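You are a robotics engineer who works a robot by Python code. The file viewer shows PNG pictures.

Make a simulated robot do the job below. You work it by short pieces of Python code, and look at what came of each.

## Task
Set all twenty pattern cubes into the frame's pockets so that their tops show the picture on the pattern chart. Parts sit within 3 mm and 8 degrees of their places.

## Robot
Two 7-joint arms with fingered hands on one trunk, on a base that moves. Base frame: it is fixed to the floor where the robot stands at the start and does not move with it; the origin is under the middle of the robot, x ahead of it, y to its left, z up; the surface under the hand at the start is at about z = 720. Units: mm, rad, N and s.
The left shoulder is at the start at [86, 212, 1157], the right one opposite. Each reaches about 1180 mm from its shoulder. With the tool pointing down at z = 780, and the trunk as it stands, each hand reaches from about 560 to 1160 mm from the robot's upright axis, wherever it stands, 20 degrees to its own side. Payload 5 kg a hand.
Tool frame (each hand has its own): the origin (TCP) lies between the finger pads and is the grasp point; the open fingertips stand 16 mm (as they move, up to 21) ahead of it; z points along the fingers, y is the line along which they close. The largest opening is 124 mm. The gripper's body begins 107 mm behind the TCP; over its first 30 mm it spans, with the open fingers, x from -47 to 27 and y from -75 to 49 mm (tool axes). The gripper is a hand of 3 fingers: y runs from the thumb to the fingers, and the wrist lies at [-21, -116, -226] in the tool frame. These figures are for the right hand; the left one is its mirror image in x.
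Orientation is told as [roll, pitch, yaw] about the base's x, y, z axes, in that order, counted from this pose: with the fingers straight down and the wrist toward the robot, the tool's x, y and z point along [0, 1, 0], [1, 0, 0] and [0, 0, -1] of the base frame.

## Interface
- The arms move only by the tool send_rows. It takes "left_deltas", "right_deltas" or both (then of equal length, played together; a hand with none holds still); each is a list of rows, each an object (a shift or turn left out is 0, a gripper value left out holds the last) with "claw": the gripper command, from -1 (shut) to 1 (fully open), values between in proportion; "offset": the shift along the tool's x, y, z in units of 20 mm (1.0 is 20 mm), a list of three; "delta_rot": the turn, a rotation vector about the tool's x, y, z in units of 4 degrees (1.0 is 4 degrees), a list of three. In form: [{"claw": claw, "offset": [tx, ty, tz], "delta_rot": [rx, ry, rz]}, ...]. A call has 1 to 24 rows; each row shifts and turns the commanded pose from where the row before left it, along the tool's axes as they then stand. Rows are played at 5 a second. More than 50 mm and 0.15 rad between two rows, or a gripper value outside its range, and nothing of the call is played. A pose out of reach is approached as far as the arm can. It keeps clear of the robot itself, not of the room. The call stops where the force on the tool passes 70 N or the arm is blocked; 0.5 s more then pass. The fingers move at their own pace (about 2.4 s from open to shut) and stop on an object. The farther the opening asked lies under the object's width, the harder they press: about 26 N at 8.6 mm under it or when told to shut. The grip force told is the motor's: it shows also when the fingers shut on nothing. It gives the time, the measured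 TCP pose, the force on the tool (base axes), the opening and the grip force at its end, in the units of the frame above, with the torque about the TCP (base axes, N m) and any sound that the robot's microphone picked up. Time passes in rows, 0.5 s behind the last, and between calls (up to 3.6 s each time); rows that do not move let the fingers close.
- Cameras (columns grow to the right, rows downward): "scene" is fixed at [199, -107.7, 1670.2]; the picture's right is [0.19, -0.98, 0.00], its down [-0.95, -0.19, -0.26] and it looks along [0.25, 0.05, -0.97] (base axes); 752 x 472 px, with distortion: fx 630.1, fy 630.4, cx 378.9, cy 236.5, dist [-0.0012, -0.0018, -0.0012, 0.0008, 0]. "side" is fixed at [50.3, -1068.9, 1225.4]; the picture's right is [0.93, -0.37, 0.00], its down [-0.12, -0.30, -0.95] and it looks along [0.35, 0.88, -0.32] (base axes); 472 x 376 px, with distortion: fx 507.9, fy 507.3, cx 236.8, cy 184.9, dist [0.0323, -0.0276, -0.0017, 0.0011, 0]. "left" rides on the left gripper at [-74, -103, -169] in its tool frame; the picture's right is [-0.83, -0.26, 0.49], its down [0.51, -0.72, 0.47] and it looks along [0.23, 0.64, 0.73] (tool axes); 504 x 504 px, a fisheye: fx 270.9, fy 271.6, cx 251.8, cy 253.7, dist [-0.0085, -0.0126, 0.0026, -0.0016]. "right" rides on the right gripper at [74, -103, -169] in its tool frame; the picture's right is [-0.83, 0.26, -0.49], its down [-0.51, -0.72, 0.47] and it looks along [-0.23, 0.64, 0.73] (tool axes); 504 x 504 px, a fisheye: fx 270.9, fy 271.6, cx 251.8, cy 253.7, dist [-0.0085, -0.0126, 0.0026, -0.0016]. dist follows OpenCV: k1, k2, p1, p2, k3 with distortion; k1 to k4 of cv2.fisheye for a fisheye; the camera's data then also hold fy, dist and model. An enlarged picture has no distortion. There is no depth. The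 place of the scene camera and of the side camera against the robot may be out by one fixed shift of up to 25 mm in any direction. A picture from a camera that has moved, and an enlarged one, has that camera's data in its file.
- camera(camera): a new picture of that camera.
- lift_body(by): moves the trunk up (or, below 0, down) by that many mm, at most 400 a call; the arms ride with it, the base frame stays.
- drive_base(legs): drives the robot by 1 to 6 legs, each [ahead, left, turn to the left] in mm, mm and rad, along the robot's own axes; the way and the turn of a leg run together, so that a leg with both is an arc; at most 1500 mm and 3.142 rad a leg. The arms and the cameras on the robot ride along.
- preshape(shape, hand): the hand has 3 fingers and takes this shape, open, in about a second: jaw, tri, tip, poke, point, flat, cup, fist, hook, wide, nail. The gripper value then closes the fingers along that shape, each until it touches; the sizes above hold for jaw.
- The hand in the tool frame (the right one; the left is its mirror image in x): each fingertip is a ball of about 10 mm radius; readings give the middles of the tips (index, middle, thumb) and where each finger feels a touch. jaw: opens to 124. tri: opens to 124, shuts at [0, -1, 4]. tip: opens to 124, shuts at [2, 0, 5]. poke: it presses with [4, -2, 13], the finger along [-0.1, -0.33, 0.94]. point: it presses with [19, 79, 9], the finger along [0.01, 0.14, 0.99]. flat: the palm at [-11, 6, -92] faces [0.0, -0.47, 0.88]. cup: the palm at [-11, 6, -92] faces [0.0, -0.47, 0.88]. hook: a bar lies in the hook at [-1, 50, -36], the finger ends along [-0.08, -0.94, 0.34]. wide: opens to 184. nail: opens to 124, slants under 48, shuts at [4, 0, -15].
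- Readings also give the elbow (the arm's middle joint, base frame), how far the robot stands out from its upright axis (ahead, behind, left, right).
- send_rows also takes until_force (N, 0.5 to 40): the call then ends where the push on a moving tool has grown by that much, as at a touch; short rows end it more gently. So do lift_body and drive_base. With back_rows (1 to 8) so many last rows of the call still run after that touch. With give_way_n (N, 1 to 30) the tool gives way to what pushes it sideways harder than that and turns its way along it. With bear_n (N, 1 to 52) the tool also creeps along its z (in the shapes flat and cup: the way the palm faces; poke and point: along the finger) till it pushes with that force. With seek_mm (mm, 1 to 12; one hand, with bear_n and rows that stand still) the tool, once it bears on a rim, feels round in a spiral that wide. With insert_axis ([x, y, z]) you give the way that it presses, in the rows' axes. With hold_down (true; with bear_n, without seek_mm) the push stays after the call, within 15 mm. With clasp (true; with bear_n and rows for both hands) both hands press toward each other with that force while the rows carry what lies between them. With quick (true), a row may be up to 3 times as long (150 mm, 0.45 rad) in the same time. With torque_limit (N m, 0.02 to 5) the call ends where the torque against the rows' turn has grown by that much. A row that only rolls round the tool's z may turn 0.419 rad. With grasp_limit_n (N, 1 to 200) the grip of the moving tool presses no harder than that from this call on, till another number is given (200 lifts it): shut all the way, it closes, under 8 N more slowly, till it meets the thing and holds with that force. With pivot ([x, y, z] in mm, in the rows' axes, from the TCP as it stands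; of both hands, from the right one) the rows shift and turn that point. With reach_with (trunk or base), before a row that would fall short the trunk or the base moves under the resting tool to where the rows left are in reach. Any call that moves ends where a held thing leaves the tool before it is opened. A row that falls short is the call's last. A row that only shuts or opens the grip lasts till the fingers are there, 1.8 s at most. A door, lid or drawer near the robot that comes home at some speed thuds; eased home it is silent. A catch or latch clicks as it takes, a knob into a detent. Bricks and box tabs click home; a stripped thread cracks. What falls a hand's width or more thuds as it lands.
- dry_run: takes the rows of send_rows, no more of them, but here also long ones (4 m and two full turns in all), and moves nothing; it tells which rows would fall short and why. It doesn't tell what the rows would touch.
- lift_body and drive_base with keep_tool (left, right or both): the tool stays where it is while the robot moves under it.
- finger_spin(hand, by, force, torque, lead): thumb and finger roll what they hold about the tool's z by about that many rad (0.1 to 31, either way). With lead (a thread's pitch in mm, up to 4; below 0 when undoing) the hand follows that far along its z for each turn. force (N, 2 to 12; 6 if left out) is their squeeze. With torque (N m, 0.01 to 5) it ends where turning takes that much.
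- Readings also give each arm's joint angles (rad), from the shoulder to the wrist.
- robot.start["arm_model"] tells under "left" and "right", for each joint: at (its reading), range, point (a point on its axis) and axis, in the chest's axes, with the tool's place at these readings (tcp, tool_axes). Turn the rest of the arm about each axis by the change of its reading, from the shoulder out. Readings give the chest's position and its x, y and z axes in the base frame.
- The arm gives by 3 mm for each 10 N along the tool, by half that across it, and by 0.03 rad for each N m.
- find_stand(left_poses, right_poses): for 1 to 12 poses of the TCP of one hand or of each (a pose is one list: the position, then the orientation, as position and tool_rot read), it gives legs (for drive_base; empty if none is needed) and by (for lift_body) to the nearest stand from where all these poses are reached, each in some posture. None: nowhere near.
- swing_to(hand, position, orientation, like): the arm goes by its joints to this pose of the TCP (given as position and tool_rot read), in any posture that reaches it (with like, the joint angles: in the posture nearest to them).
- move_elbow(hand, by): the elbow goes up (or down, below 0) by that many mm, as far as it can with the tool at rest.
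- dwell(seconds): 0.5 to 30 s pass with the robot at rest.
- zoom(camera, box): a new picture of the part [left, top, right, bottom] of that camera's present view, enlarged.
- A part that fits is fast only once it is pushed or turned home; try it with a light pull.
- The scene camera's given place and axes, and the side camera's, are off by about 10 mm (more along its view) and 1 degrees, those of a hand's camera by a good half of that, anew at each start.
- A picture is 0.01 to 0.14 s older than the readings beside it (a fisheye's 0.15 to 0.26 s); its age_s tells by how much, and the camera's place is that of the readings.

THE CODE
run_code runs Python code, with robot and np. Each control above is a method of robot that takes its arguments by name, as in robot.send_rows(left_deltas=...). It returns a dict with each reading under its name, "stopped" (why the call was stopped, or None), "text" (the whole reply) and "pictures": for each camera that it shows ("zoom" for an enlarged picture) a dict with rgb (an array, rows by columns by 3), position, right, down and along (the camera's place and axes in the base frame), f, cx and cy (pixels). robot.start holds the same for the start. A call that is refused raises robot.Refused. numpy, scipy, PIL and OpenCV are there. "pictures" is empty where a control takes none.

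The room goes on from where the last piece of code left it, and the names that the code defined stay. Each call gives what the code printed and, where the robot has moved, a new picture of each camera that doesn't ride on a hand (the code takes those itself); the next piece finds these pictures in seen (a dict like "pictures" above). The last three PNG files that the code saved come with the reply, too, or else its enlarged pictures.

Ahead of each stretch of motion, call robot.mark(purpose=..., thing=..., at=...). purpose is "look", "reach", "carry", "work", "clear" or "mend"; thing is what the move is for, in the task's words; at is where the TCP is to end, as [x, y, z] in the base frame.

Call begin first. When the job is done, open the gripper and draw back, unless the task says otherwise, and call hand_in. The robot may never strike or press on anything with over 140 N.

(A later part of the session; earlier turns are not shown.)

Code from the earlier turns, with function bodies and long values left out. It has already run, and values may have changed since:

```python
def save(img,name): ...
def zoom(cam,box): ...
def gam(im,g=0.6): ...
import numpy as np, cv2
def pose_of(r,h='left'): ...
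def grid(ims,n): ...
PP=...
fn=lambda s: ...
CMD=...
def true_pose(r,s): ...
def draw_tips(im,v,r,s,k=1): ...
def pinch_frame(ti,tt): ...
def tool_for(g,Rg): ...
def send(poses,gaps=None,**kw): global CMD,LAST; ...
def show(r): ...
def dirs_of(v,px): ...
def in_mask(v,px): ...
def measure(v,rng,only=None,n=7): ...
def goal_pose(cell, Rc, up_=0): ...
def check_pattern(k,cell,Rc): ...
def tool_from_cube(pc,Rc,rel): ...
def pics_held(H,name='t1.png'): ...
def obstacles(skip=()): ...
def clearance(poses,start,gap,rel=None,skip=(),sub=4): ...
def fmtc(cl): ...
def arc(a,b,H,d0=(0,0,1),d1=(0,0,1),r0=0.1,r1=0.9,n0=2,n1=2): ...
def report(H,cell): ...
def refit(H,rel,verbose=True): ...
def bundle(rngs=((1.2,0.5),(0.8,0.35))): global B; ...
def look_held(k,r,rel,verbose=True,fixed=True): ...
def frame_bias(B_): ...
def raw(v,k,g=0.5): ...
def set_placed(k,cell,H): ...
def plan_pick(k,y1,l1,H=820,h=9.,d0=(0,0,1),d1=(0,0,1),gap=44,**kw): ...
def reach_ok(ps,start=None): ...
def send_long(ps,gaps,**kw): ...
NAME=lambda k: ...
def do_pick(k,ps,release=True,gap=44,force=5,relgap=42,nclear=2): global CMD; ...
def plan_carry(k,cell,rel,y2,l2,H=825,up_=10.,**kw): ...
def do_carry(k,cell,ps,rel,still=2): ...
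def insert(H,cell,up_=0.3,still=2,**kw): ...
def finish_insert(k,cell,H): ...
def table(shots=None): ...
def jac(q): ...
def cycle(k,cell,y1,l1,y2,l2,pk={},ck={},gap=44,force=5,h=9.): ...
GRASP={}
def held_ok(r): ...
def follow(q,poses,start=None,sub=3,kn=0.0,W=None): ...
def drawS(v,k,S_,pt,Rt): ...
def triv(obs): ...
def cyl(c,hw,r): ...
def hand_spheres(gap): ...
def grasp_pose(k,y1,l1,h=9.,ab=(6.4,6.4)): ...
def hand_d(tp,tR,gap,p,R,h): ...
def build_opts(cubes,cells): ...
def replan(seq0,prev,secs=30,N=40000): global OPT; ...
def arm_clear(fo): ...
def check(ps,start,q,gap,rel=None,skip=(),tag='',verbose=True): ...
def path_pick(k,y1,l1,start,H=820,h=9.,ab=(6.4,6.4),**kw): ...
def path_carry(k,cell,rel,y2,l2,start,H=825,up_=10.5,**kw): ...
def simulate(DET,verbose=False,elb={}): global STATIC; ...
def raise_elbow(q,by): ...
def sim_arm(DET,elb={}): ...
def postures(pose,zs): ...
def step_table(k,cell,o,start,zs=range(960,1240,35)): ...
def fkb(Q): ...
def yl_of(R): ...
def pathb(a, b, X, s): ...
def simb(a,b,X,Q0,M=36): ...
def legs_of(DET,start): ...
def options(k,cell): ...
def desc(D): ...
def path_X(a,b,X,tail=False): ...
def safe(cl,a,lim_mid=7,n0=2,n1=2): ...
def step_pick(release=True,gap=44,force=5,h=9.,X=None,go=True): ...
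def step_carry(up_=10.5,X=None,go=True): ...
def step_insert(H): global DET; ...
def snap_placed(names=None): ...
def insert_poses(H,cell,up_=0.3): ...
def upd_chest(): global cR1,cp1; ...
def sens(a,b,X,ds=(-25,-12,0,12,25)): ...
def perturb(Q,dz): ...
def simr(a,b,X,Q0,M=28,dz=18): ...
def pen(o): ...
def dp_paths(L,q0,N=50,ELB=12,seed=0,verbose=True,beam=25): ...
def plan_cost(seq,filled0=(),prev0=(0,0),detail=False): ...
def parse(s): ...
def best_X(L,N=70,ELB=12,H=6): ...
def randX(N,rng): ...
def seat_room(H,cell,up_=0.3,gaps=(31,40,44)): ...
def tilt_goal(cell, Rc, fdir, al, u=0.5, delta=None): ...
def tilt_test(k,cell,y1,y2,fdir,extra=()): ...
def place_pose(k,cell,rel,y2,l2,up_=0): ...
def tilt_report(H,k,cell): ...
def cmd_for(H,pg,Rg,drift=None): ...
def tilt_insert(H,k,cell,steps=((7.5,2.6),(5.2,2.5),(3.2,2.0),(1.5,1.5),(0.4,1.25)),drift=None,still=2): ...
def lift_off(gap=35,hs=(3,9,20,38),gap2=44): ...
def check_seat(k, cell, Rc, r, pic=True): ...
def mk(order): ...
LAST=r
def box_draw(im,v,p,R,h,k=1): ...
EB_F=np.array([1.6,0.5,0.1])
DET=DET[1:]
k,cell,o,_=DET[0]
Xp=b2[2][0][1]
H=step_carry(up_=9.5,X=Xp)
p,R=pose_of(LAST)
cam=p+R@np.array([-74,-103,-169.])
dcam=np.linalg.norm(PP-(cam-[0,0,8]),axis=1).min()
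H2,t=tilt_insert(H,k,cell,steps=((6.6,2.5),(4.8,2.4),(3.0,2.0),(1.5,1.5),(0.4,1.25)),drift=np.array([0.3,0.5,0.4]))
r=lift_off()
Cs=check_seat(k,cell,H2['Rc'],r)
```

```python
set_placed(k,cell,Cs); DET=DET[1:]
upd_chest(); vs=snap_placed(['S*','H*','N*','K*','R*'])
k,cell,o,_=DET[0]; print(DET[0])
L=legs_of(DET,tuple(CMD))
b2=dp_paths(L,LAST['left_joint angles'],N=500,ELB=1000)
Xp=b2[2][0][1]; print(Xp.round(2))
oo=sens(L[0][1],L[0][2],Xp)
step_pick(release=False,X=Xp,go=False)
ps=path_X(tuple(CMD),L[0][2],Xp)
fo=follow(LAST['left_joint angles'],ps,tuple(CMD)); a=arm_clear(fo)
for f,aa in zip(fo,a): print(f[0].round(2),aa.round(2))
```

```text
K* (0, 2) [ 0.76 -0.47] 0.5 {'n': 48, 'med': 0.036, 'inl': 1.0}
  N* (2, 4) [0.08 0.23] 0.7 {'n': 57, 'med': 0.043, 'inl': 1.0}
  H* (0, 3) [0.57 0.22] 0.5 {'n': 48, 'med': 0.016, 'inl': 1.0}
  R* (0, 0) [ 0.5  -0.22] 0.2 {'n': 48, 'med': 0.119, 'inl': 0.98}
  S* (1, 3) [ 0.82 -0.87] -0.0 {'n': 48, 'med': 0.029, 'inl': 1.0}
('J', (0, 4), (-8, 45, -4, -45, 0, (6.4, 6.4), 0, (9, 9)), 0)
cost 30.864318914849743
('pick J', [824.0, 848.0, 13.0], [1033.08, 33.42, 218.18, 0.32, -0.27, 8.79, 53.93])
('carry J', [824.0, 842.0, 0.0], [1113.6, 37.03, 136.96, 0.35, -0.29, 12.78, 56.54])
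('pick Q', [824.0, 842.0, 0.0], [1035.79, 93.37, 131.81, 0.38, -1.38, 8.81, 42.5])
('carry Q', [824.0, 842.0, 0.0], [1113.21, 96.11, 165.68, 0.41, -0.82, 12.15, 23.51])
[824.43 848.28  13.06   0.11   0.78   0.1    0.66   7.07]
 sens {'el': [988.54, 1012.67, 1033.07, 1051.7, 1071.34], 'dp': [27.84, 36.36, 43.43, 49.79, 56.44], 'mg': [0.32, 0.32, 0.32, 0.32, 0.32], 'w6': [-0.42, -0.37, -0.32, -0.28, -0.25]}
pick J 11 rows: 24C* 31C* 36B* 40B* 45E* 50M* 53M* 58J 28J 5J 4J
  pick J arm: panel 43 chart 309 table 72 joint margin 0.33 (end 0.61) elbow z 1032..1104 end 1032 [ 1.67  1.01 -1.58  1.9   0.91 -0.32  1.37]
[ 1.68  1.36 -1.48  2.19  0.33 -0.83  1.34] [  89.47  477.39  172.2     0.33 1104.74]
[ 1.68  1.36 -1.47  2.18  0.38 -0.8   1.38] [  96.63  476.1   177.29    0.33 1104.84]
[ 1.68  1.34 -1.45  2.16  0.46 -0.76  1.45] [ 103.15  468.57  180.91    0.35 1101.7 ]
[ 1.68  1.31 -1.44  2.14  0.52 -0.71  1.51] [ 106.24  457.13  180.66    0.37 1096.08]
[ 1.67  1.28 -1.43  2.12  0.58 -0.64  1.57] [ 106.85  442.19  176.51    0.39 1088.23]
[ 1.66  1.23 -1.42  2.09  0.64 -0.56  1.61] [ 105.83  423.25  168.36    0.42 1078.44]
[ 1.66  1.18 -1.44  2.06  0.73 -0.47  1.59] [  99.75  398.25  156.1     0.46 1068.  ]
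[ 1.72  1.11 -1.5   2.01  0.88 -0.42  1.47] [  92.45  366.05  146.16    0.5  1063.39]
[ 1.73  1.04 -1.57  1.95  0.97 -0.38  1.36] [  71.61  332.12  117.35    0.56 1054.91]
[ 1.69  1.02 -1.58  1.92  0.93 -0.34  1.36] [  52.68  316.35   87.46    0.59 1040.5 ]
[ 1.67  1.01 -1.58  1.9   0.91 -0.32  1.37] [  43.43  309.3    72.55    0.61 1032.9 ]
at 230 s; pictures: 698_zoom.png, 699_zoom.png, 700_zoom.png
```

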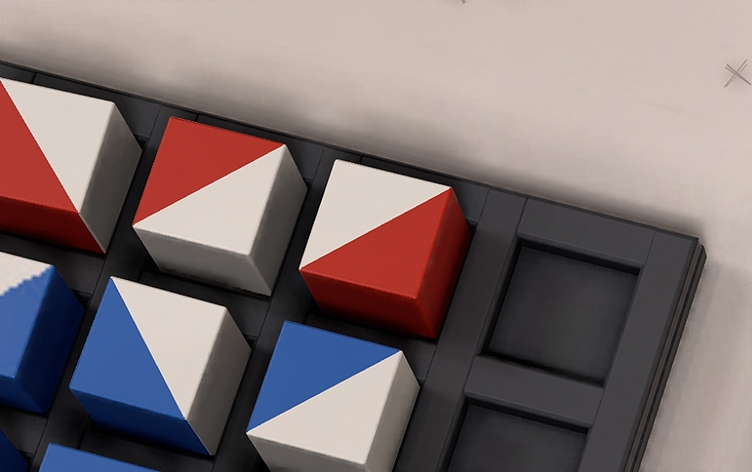

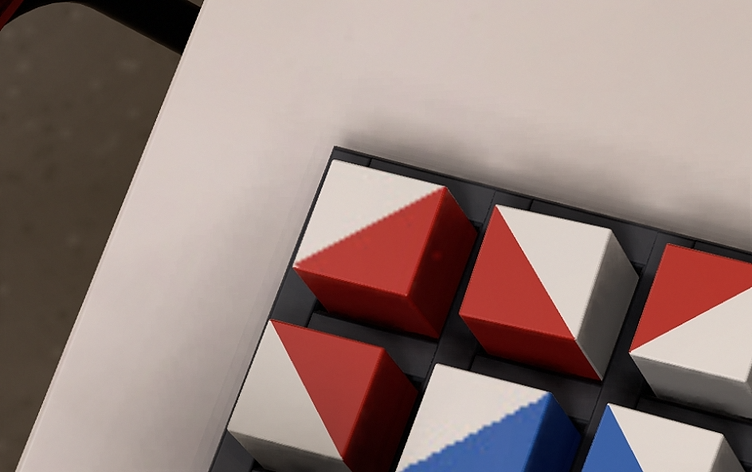

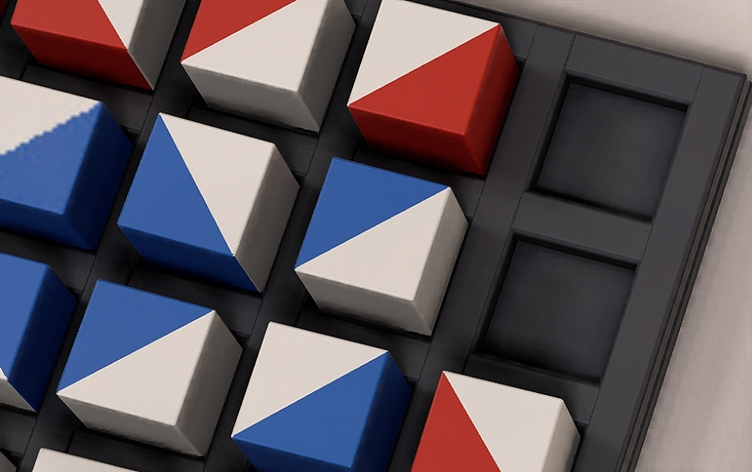

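```python
G=step_pick(release=False,X=Xp)
```

```text
pick J 11 rows: 24C* 31C* 36B* 40B* 45E* 50M* 53M* 58J 28J 5J 4J
  pick J arm: panel 43 chart 309 table 72 joint margin 0.33 (end 0.61) elbow z 1032..1104 end 1032 [ 1.67  1.01 -1.58  1.9   0.91 -0.32  1.37]
t 233.8 pos [418.4  -9.6 747.5] -cmd [ 3.3 -1.5 -0.4] [ 0.2 -9.   4.5] F [0.7, 0.7, 0.4] gap 28.1 gf 4.6 tips [-1.1, 23.7, 5.0] [0.1, -23.7, 3.1] el [47.4, 495.6, 1037.9] chest [-228.6, -100.6, 1169.4] [('left_touch', [[-0.1, 18.1, 5.5], None, [-0.8, -15.3, 4.4]])]
shot 66 [-0.1  0.6 -0.1 -0.4  0.2 -2.4] {'n': 6, 'med': 0.025, 'inl': 1.0} | held [('left', 67, 0.03, 0), ('side', 52, 0.07, 0), ('scene', 39, 0.05, 0)] sd [ 0.15  0.2   0.19 10.47  6.44  6.97]
 true-cmd [ 3.17 -0.87 -0.5 ] [-0.2 -8.8  2.1]  in hand [-0.67 -0.23 12.02] change [ 0.22  2.12 -0.93] [1.3 0.5 1.1]
at 234 s; pictures: scene, side, 707_zoom.png, 708_zoom.png, 709_zoom.png
```

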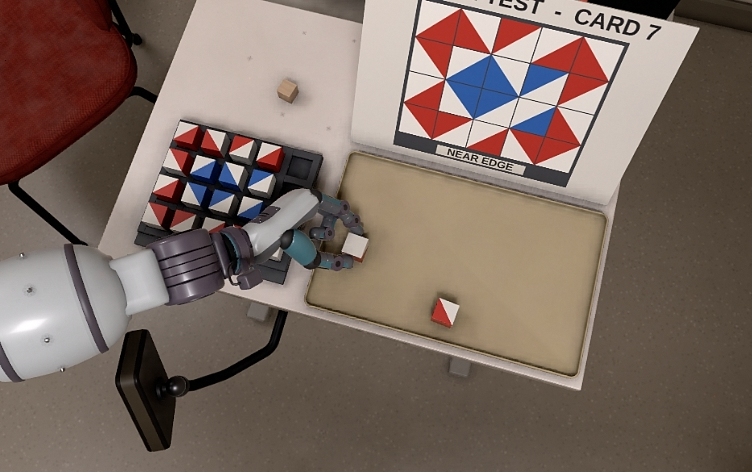

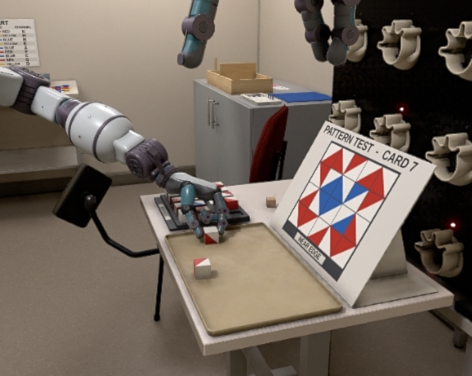

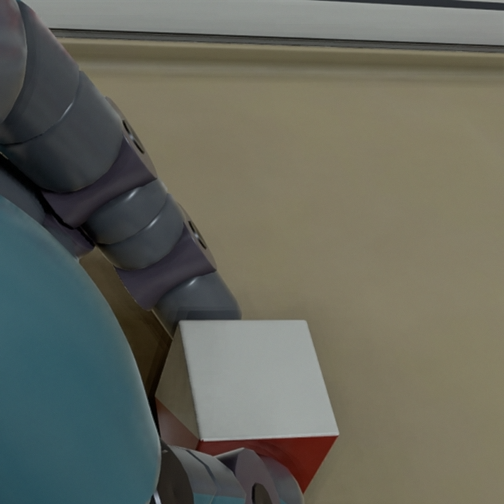

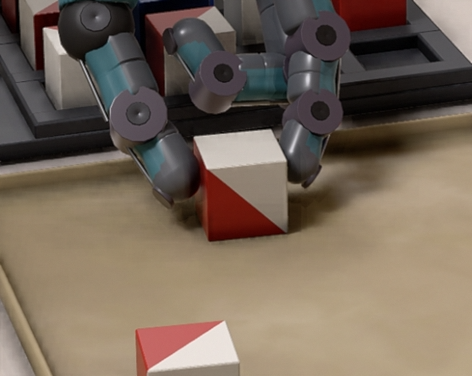

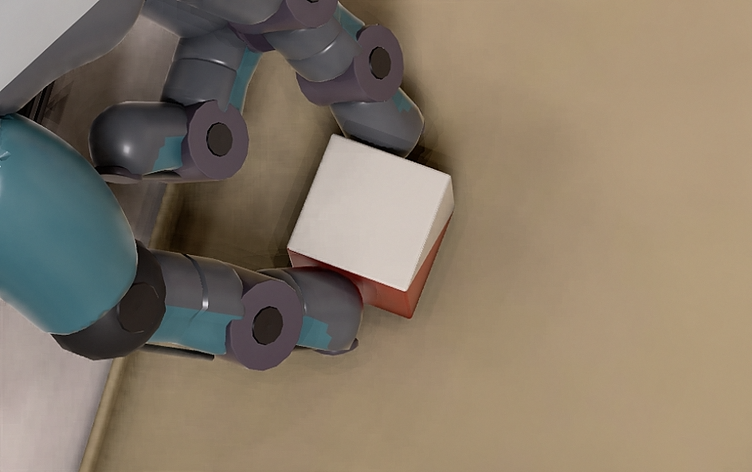

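```python
upd_chest()
k,cell,o,_=DET[0]; rel=GRASP[k]['rel']; L=legs_of(DET,tuple(CMD))[1:]
tp,tR=place_pose(k,cell,rel,o[2],o[3],11); b=(tp-EB_F,tR); L[0]=(L[0][0],tuple(CMD),b)
b2=dp_paths(L,LAST['left_joint angles'],N=400,ELB=1000)
Xp=b2[2][0][1]; print(Xp.round(2))
oo=sens(L[0][1],L[0][2],Xp,ds=(-25,-12,0,12,25))
step_carry(up_=11,X=Xp,go=False)
ps=path_X(tuple(CMD),b,Xp,tail=True); fo=follow(LAST['left_joint angles'],ps,tuple(CMD)); a=arm_clear(fo)
for f,aa,pp in zip(fo,a,ps): print(f[0].round(2),aa.round(2),pp[0].round(),(pp[0]+pp[1]@np.array([-74,-103,-169.])).round())
```

```text
cost 21.163937909082733
('carry J', [831.0, 856.0, 3.0], [1118.88, 39.4, 141.35, 0.3, -0.27, 14.01, 54.87])
('pick Q', [824.0, 842.0, -3.0], [1039.95, 96.72, 131.89, 0.32, -1.37, 8.8, 42.99])
('carry Q', [824.0, 842.0, 0.0], [1114.14, 99.64, 165.68, 0.41, -0.82, 12.15, 23.31])
[831.11 855.84   3.46   0.1    0.82   0.22   0.79   9.31]
 sens {'el': [1086.71, 1103.38, 1119.31, 1135.92, 1159.75], 'dp': [37.71, 42.14, 45.97, 49.58, 54.09], 'mg': [0.3, 0.32, 0.34, 0.37, 0.41], 'w6': [-0.36, -0.33, -0.31, -0.29, -0.26]}
carry J 18 rows: 14ta/25ri 32ta/28ri 59ri/44ri 74ri/61ri 78ri/66ri 80ri/66ri 81N*/66ri 77N*/66N* 73N*/60N* 70N*/56N* 68N*/55N* 67N*/55N* 66N*/58N* 64N*/50H* 44S*/27H* 26S*/14H* 18fr/8fr 14fr/5fr
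  carry J arm: panel 55 chart 222 table 87 joint margin 0.36 (end 0.43) elbow z 1047..1150 end 1119 [ 2.08  0.52 -1.98  1.71  0.5  -1.58  1.13]
[ 1.74  1.02 -1.63  1.92  0.91 -0.33  1.41] [  55.03  316.13   87.04    0.59 1047.3 ] [415.  -8. 762.] [319.  67. 934.]
[ 1.77  1.04 -1.61  1.96  0.92 -0.37  1.43] [  71.64  330.17  115.54    0.56 1058.72] [418.  -6. 791.] [320.  68. 963.]
[ 1.78  1.04 -1.56  2.    0.84 -0.51  1.52] [  88.49  344.21  150.66    0.52 1064.53] [429.   3. 815.] [326.  58. 991.]
[ 1.83  1.02 -1.56  2.02  0.8  -0.68  1.54] [ 102.13  348.32  176.9     0.5  1073.18] [438.  10. 823.] [ 332.   39. 1004.]
[ 1.88  0.99 -1.57  2.02  0.78 -0.83  1.53] [ 115.81  349.04  197.92    0.49 1082.61] [446.  16. 828.] [ 340.   19. 1011.]
[ 1.92  0.94 -1.59  2.02  0.77 -0.97  1.51] [ 129.87  347.35  214.77    0.5  1092.44] [455.  23. 832.] [ 349.    0. 1014.]
[ 1.97  0.9  -1.61  2.    0.77 -1.1   1.48] [ 143.04  343.26  227.57    0.51 1102.59] [463.  30. 835.] [ 359.  -18. 1012.]
[ 2.01  0.85 -1.64  1.98  0.76 -1.22  1.44] [ 154.54  337.19  235.69    0.54 1112.3 ] [471.  37. 837.] [ 369.  -35. 1007.]
[ 2.05  0.79 -1.67  1.95  0.75 -1.32  1.39] [ 165.93  329.02  239.58    0.57 1121.86] [479.  44. 839.] [378. -50. 999.]
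[ 2.08  0.74 -1.71  1.91  0.74 -1.42  1.35] [ 174.2   319.14  238.86    0.59 1130.53] [487.  51. 840.] [387. -63. 987.]
[ 2.1   0.69 -1.75  1.88  0.72 -1.49  1.29] [ 179.85  307.14  233.62    0.51 1138.03] [495.  58. 840.] [395. -74. 971.]
[ 2.12  0.64 -1.8   1.84  0.69 -1.56  1.24] [ 184.06  293.31  223.78    0.45 1144.17] [502.  65. 839.] [401. -82. 953.]
[ 2.14  0.59 -1.85  1.8   0.66 -1.61  1.18] [ 186.13  278.12  208.94    0.4  1148.64] [510.  72. 837.] [405. -86. 931.]
[ 2.15  0.55 -1.9   1.77  0.61 -1.65  1.13] [ 184.88  262.15  188.13    0.36 1150.66] [517.  78. 832.] [408. -88. 905.]
[ 2.13  0.53 -1.96  1.74  0.55 -1.62  1.1 ] [ 169.58  244.28  154.87    0.39 1142.33] [525.  87. 809.] [408. -78. 869.]
[ 2.1   0.52 -1.98  1.72  0.51 -1.59  1.12] [ 152.98  230.08  126.14    0.42 1127.52] [527.  88. 780.] [407. -75. 840.]
[ 2.09  0.52 -1.98  1.71  0.5  -1.58  1.13] [ 147.28  224.58  115.35    0.42 1121.6 ] [527.  88. 769.] [407. -75. 830.]
[ 2.08  0.52 -1.98  1.71  0.5  -1.58  1.13] [ 145.41  222.75  111.76    0.43 1119.62] [527.  88. 766.] [407. -75. 826.]
at 234 s; pictures: none, as the robot has not moved
```

```python
H=step_carry(up_=11,X=Xp)
seat_room(H,DET[0][1])
```

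```text
carry J 18 rows: 14ta/25ri 32ta/28ri 59ri/44ri 74ri/61ri 78ri/66ri 80ri/66ri 81N*/66ri 77N*/66N* 73N*/60N* 70N*/56N* 68N*/55N* 67N*/55N* 66N*/58N* 64N*/50H* 44S*/27H* 26S*/14H* 18fr/8fr 14fr/5fr
  carry J arm: panel 55 chart 222 table 87 joint margin 0.36 (end 0.43) elbow z 1047..1150 end 1119 [ 2.08  0.52 -1.98  1.71  0.5  -1.58  1.13]
t 237.9 pos [527.7  90.  765.1] -cmd [ 0.8  1.6 -0.5] [ 1.  -2.6  3.4] F [0.3, 0.3, 0.2] gap 27.7 gf 5.6 tips [-2.8, 24.0, 4.9] [0.1, -23.7, 3.1] el [217.8, 320.9, 1117.5] chest [-227.9, -100.5, 1169.1] [('left_touch', [[-0.3, 17.5, 4.7], None, [-1.2, -14.9, 3.8]])]
shot 67 [ 0.2 -0.4  0.3  0.4  2.7 -1.2] {'n': 210, 'med': 0.106, 'inl': 0.92} | held [('left', 87, 0.09, 1), ('side', 70, 0.11, 3), ('scene', 19, 0.05, 2)] sd [0.16 0.3  0.16 7.81 7.49 5.32]
 true-cmd [ 1.03  1.19 -0.2 ] [1.5 0.1 2.2]  in hand [-0.65 -0.06 12.69] change [0.02 0.17 0.67] [ 0.7 -0.9  0.4]
 cube - seat [-0.35  1.18 10.26] deg [-0.7  0.8  0.2]
 room at seat [(31, '4fr', np.float64(4.3)), (40, '3fr', np.float64(3.9)), (44, '3fr', np.float64(3.7))]
at 238 s; pictures: scene, side, t1.png
```

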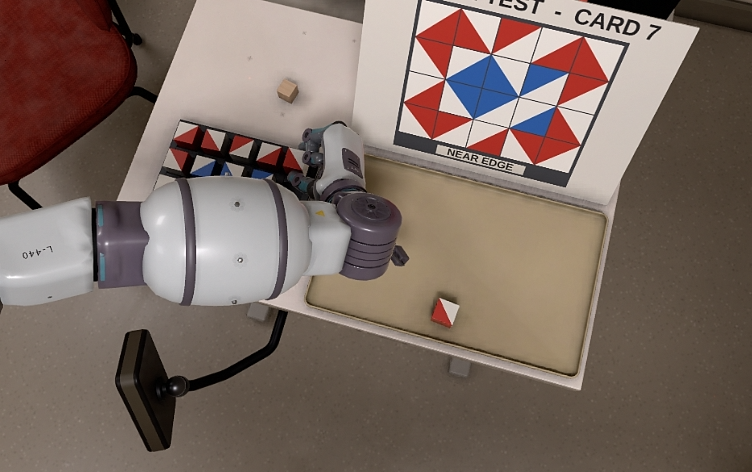

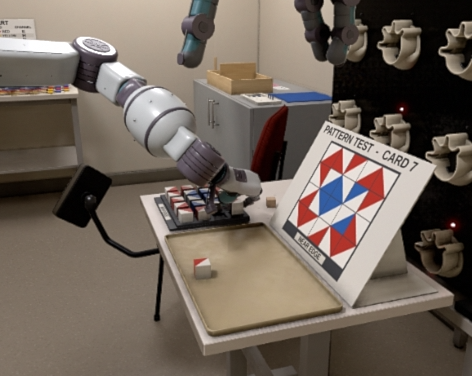

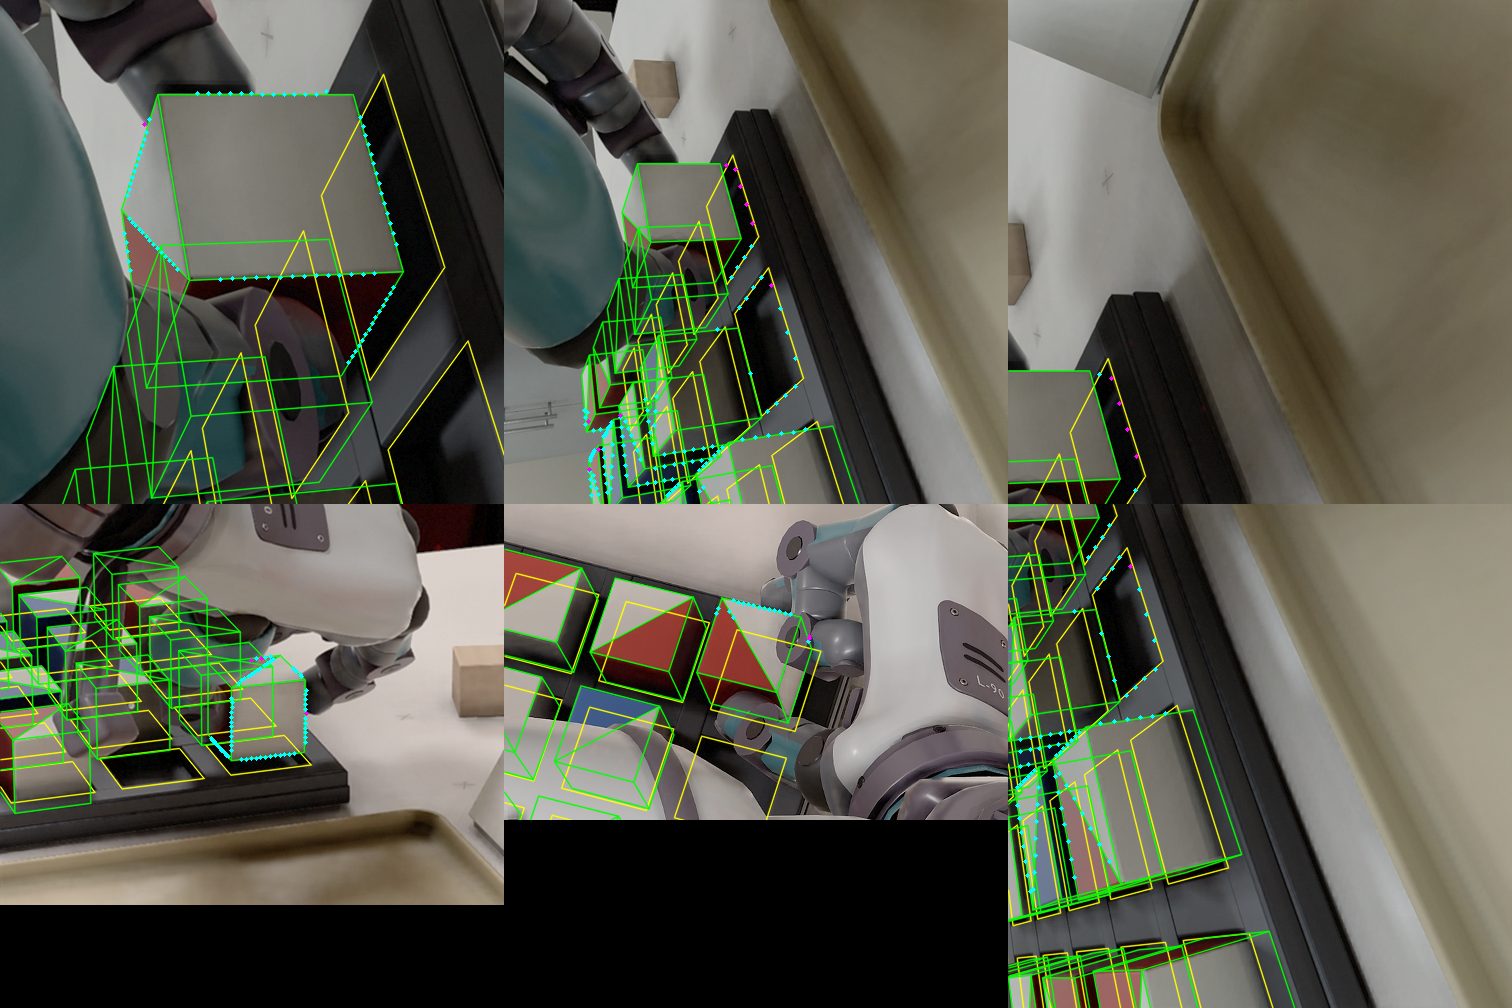

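```python
z=zoom('side',[190,140,310,240]); z2=zoom('scene',[270,90,430,200]); save(grid([gam(z['rgb'],.8),gam(z2['rgb'],.8)],2),'t1.png')
```

```text
at 238 s; pictures: t1.png
```

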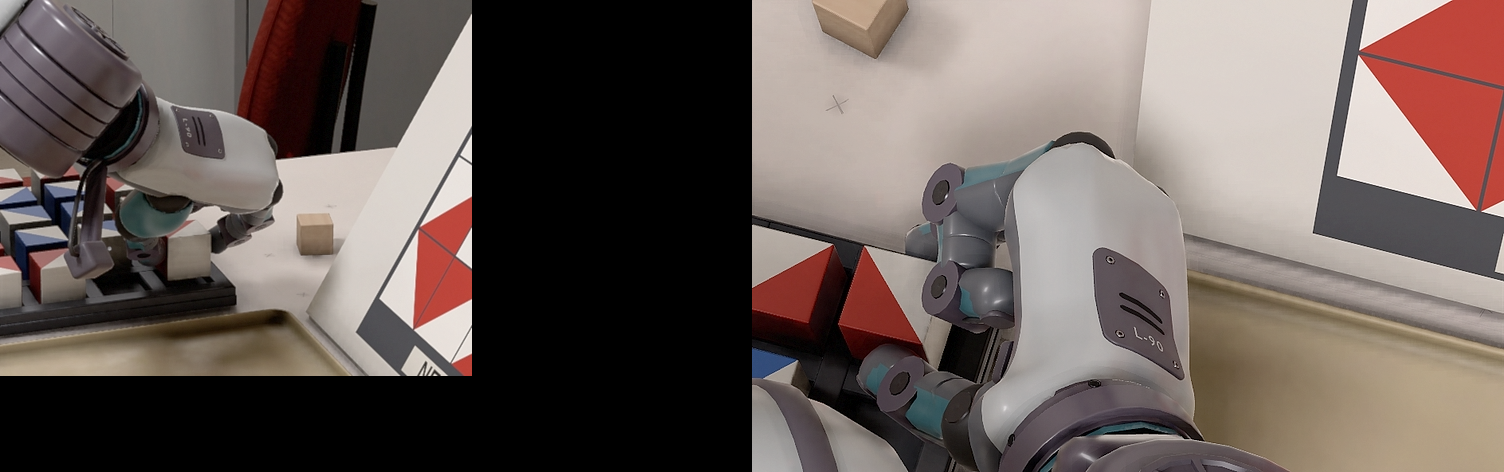

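```python
DRIFT=np.array([0.4,-0.25,0.])
ok,H2=step_insert(H); print(ok)
```

```text
t 239.5 pos [527.8  87.7 756.5] -cmd [1.1 0.3 0.9] [-1.6 -0.2 -2.4] F [-0.1, 0.3, -0.3] gap 27.7 gf 4.9 tips [-2.8, 24.0, 4.9] [0.1, -23.7, 3.1] el [218.5, 317.4, 1110.3] chest [-227.9, -100.6, 1169.1] [('left_touch', [[-0.6, 17.2, 4.6], None, [-1.0, -15.3, 3.7]])]
 mean force [-0.31, 0.19, 0.05]
shot 68 [-0.7 -0.2 -1.7 -1.1 -0.4  0.3] {'n': 149, 'med': 0.116, 'inl': 0.85} | held [('left', 55, 0.08, 0), ('side', 39, 0.11, 0), ('scene', 23, 0.03, 2)] sd [0.17 0.25 0.19 9.41 9.74 5.87]
 true-cmd [ 0.49  0.14 -0.74] [-2.7 -0.6 -2.1]  in hand [-0.53  0.23 12.79] change [0.12 0.29 0.1 ] [-0.3 -0.1 -0.3]
 cube - seat [-0.61 -0.71 -0.23] deg [-0.4 -0.4 -0.3]
SEATED
True
at 240 s; pictures: scene, side, t1.png
```

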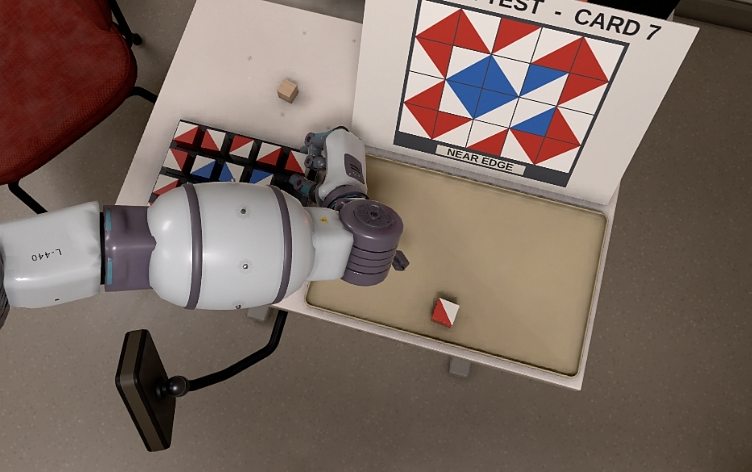

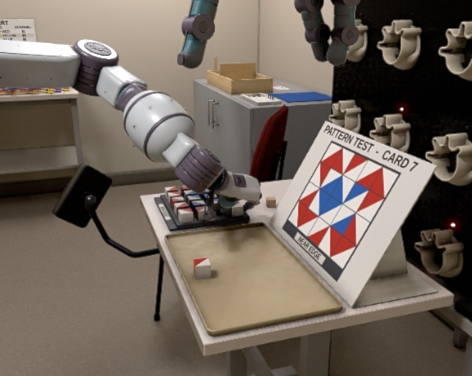

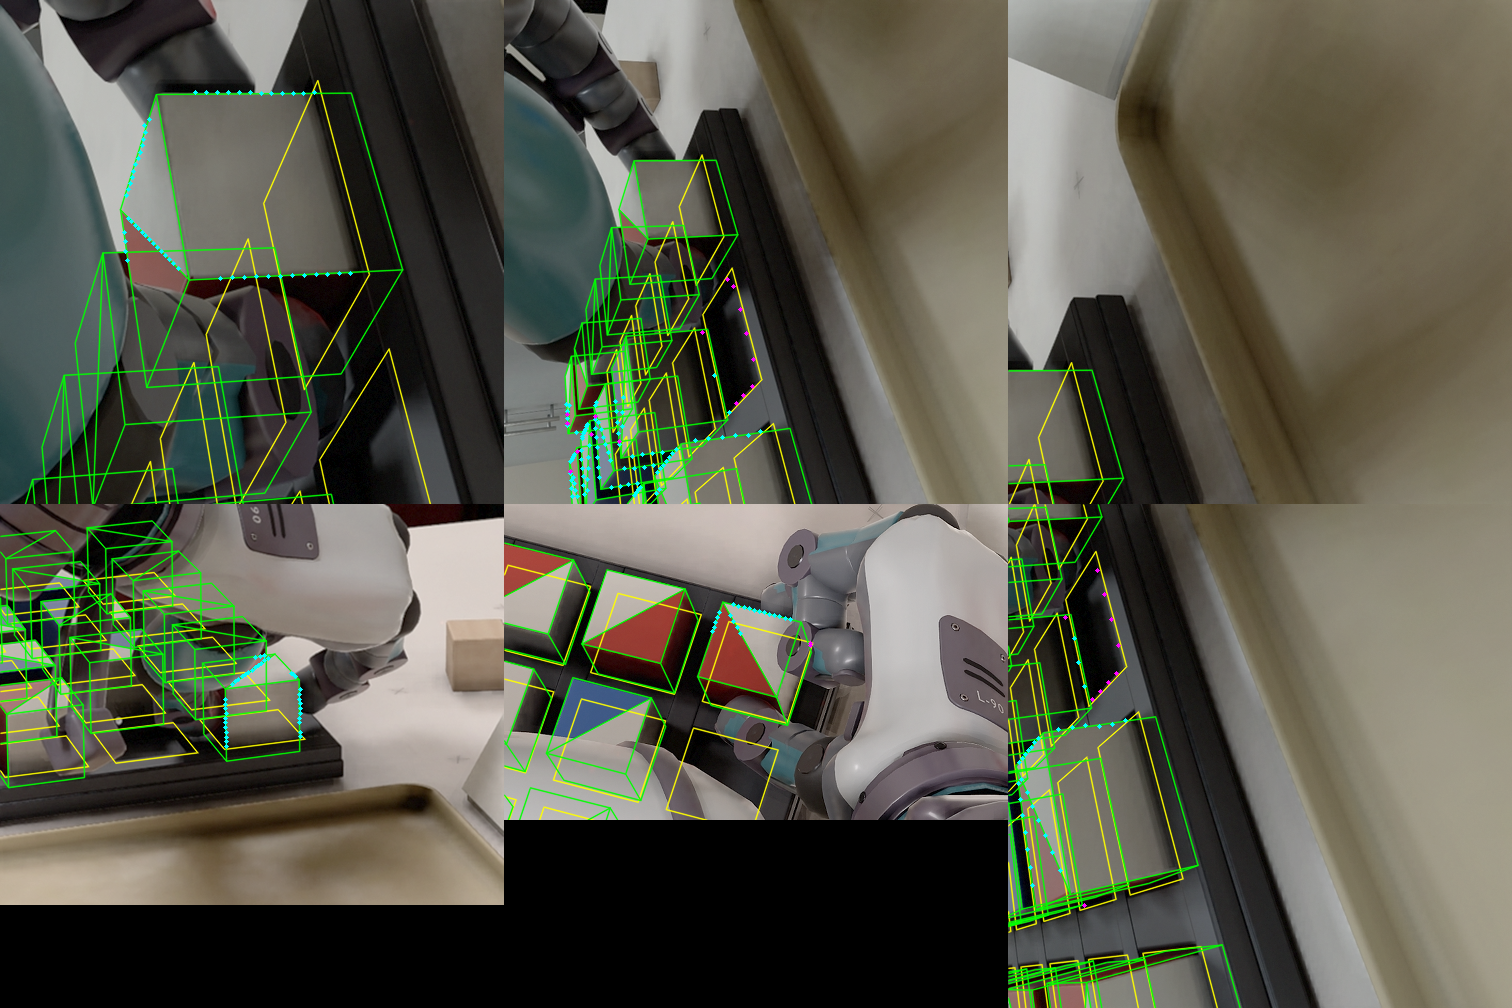

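```python
print(DET)
G=step_pick(h=6.3)
```

```text
[('Q', (1, 4), (-11, 0, -94, 0, 0, None, 0, (9, 9)), 0)]
 ahead: [('pick Q', 1041.18, 98.49, 0.37, -1.38), ('carry Q', 1114.07, 99.68, 0.41, -0.82)]
pick Q 11 rows: 3J* 7J* 27J* 54N* 74ri 86ta 79Q 52Q 27Q 6Q 4Q
  pick Q arm: panel 111 chart 225 table 112 joint margin 0.40 (end 0.44) elbow z 1041..1136 end 1041 [ 1.88  0.5  -1.72  2.07  0.55 -1.41  1.57]
t 244.8 pos [ 346.2 -168.5  752.5] -cmd [ 1.3  0.2 -0.6] [ 2.3 -6.6  1.5] F [0.1, 0.4, 0.2] gap 23.0 gf 4.9 tips [-1.7, 21.3, 5.8] [0.9, -26.2, 3.6] el [209.2, 310.5, 1043.0] chest [-228.2, -101.1, 1171.4] [('left_touch', [[-2.3, 14.9, 6.5], None, [-1.0, -17.2, 3.5]])]
shot 69 [-0.6  0.5  0.4 -0.2 -0.2  0.4] None | held [('left', 51, 0.05, 0), ('side', 48, 0.1, 0)] sd [ 0.45  1.33  0.74 11.98 12.97  6.16]
 true-cmd [ 0.68  0.68 -0.2 ] [ 2.  -6.9  1.9]  in hand [-1.97 -1.59 12.8 ] change [-1.08  0.78 -0.79] [ 0.2 -0.1  1.1]
at 245 s; pictures: scene, side, 738_zoom.png, 739_zoom.png, 740_zoom.png
```

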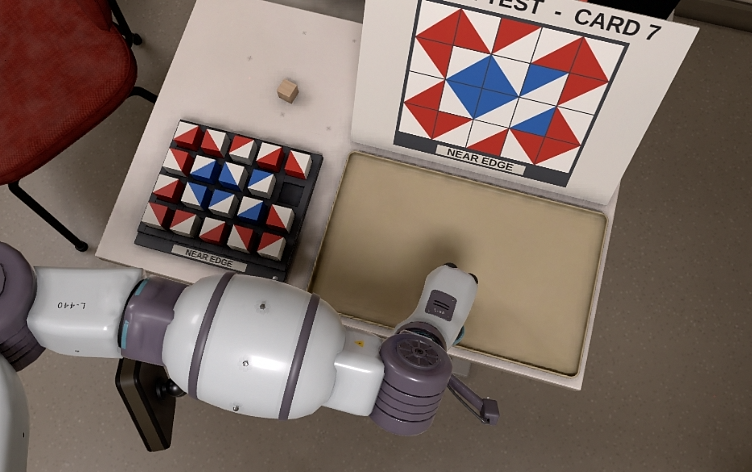

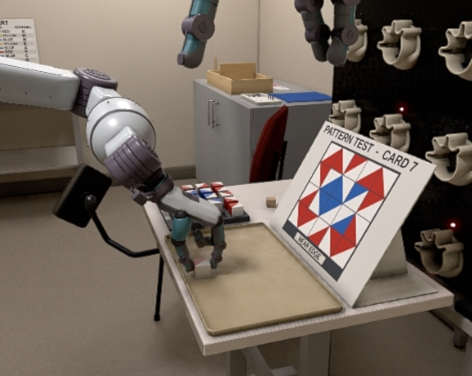

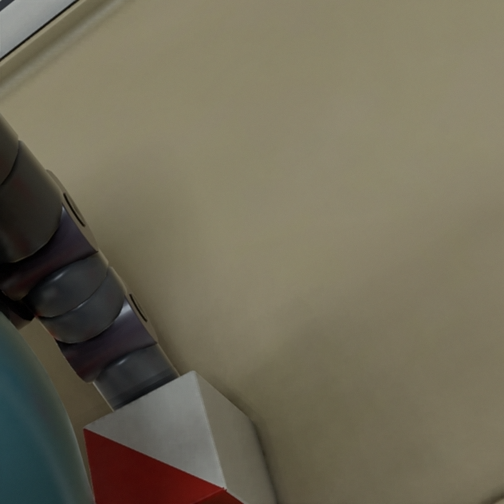

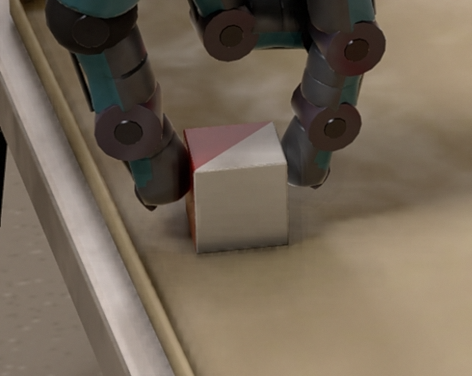

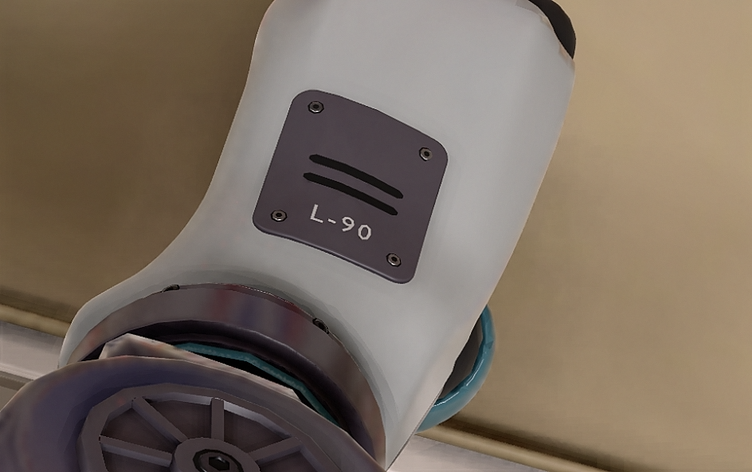

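```python
vs=snap_placed()
k,cell,o,_=DET[0]
H=step_carry(up_=9.5)
t=tilt_report(H,k,cell)
```

```text
K* (0, 2) [ 0.76 -0.46] 0.5 {'n': 48, 'med': 0.034, 'inl': 1.0}
  M* (3, 4) [ 0.88 -0.8 ] -0.1 {'n': 34, 'med': 0.033, 'inl': 1.0}
  N* (2, 4) [0.1  0.26] 0.7 {'n': 57, 'med': 0.03, 'inl': 1.0}
  H* (0, 3) [0.58 0.21] 0.5 {'n': 48, 'med': 0.016, 'inl': 0.98}
  P* (2, 3) [0.81 0.48] 0.5 {'n': 48, 'med': 0.025, 'inl': 1.0}
  A* (2, 2) [-0.01  0.62] -0.3 {'n': 48, 'med': 0.024, 'inl': 1.0}
  L* (1, 2) [0.49 0.38] -0.5 {'n': 57, 'med': 0.037, 'inl': 1.0}
  B* (3, 2) [ 0.19 -0.67] 0.4 {'n': 36, 'med': 0.054, 'inl': 1.0}
  E* (3, 3) [-0.07  0.76] -0.1 {'n': 31, 'med': 0.024, 'inl': 0.97}
  R* (0, 0) [ 0.5  -0.22] 0.1 {'n': 48, 'med': 0.124, 'inl': 0.98}
  T* (0, 1) [-0.14 -0.01] 1.5 {'n': 57, 'med': 0.036, 'inl': 1.0}
  D* (2, 1) [ 0.08 -0.66] -0.0 {'n': 57, 'med': 0.024, 'inl': 0.98}
  S* (1, 3) [ 0.82 -0.86] -0.0 {'n': 48, 'med': 0.03, 'inl': 1.0}
  G* (2, 0) [ 0.69 -0.25] -0.4 {'n': 48, 'med': 0.021, 'inl': 0.96}
  I* (3, 0) [-0.07  0.14] 0.2 {'n': 48, 'med': 0.023, 'inl': 0.98}
  F* (1, 1) [-0.51  0.47] 0.0 {'n': 48, 'med': 0.03, 'inl': 1.0}
  O* (1, 0) [-0.23  0.2 ] -0.3 {'n': 57, 'med': 0.035, 'inl': 1.0}
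  C* (3, 1) [-0.17  0.51] -0.2 {'n': 39, 'med': 0.048, 'inl': 1.0}
  J* (0, 4) [-0.78 -0.39] -0.5 {'n': 57, 'med': 0.048, 'inl': 1.0}
 ahead: [('carry Q', 1117.82, 103.6, 0.41, -0.81)]
carry Q 16 rows: 15ta/37ri 32ta/38ri 53ta/50ri 66ta/63ri 73ta/74ri 78ta/84ri 81ta/92ri 83ta/78ri 84ri/71ri 72N*/63N* 58N*/48N* 53N*/38N* 42N*/21N* 16S*/11N* 7S*/7fr 4S*/3fr
  carry Q arm: panel 120 chart 210 table 168 joint margin 0.41 (end 0.86) elbow z 1051..1149 end 1114 [ 2.03  0.75 -1.7   1.48  1.84 -1.09 -0.97]
t 248.5 pos [485.6  89.7 770.7] -cmd [ 2.2 -1.8 -0.3] [-2.  -4.1  4.1] F [0.0, 0.0, -0.2] gap 24.1 gf 4.7 tips [-2.6, 22.2, 5.3] [0.9, -26.2, 3.6] el [159.2, 414.5, 1115.0] chest [-227.5, -100.3, 1168.7] [('left_touch', [[-2.0, 14.8, 5.5], None, [-0.9, -16.7, 3.7]])]
shot 70 [-0.8  0.1  0.5  0.1 -2.2  0.3] {'n': 495, 'med': 0.091, 'inl': 0.96} | held [('left', 80, 0.04, 0), ('side', 51, 0.07, 1), ('scene', 21, 0.07, 0)] sd [ 0.09  0.11  0.13 11.61  6.81  5.22]
 true-cmd [ 1.38 -1.69  0.15] [-1.9 -6.3  4.4]  in hand [-1.94 -1.91 12.97] change [ 0.02 -0.32  0.17] [-0.2 -0.5  0.1]
 cube - seat [-0.38 -5.29 13.28] deg [15.7 -1.   0.2]
 low edge: {'delta': 0.63, 'side': 0.01, 'u': 9.5, 'tilt': 15.71, 'roll': -0.1, 'yaw': 0.22}
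at 249 s; pictures: scene, side, t1.png
```

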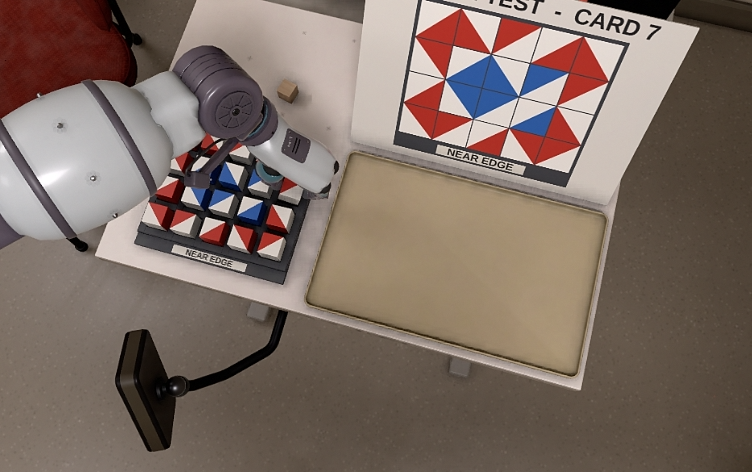

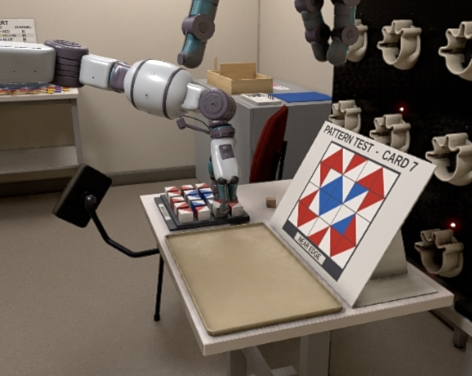

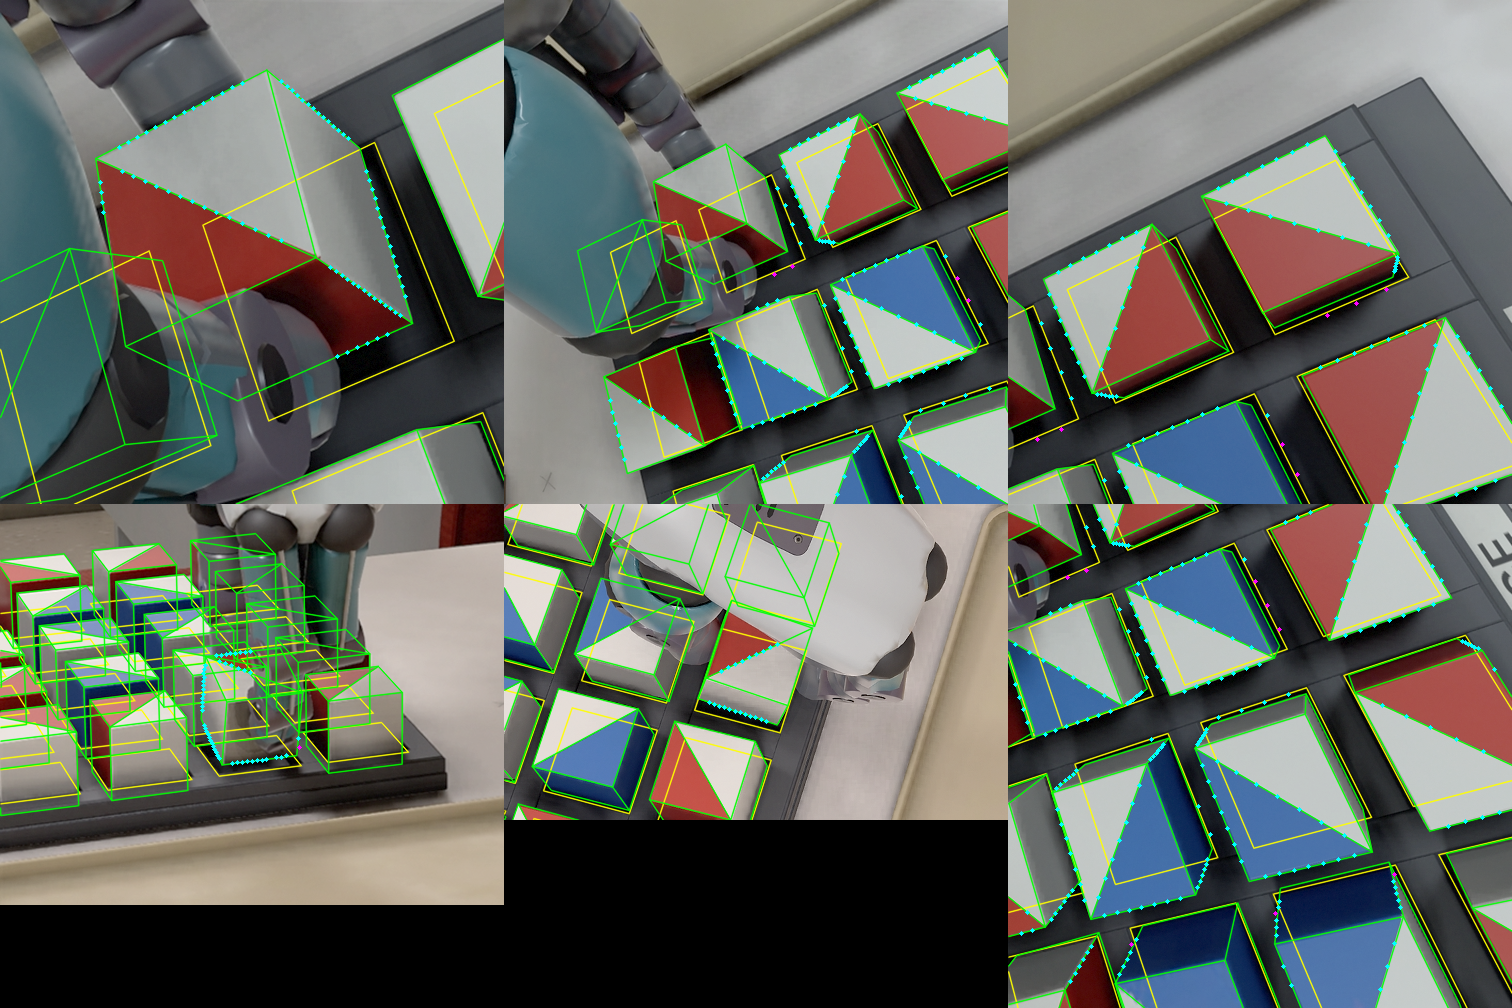

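```python
upd_chest()
H2,t=tilt_insert(H,k,cell,drift=np.array([0.1,1.1,0.0]))
```

```text
panel 191.0
t 250.1 pos [484.1  90.8 762.9] -cmd [ 0.8 -0.1  0.9] [ 3.1 -2.2 -0.1] F [-1.1, 0.6, 0.5] gap 24.5 gf 4.7 tips [-2.6, 22.2, 5.3] [0.9, -26.2, 3.6] el [160.8, 410.2, 1108.3] chest [-227.6, -100.3, 1168.7] [('left_touch', [[-1.2, 14.9, 5.3], None, [-0.7, -18.3, 4.6]])]
 mean force [-0.04, 0.74, 0.3]
shot 71 [ 0.1 -0.3 -0.7  0.5 -1.4 -0.2] {'n': 472, 'med': 0.089, 'inl': 0.97} | held [('left', 71, 0.03, 0), ('side', 32, 0.11, 0), ('scene', 14, 0.09, 0)] sd [ 0.1   0.11  0.18 13.01  8.84  5.21]
 true-cmd [ 0.88 -0.41  0.24] [ 3.6 -3.6 -0.2]  in hand [-1.96 -2.15 13.  ] change [-0.01 -0.23  0.03] [ 0.3 -0.1  0.2]
 low edge: {'delta': 1.89, 'side': -0.85, 'u': 0.44, 'tilt': 16.57, 'roll': -0.34, 'yaw': -0.41}
at 250 s; pictures: scene, side, t1.png
```

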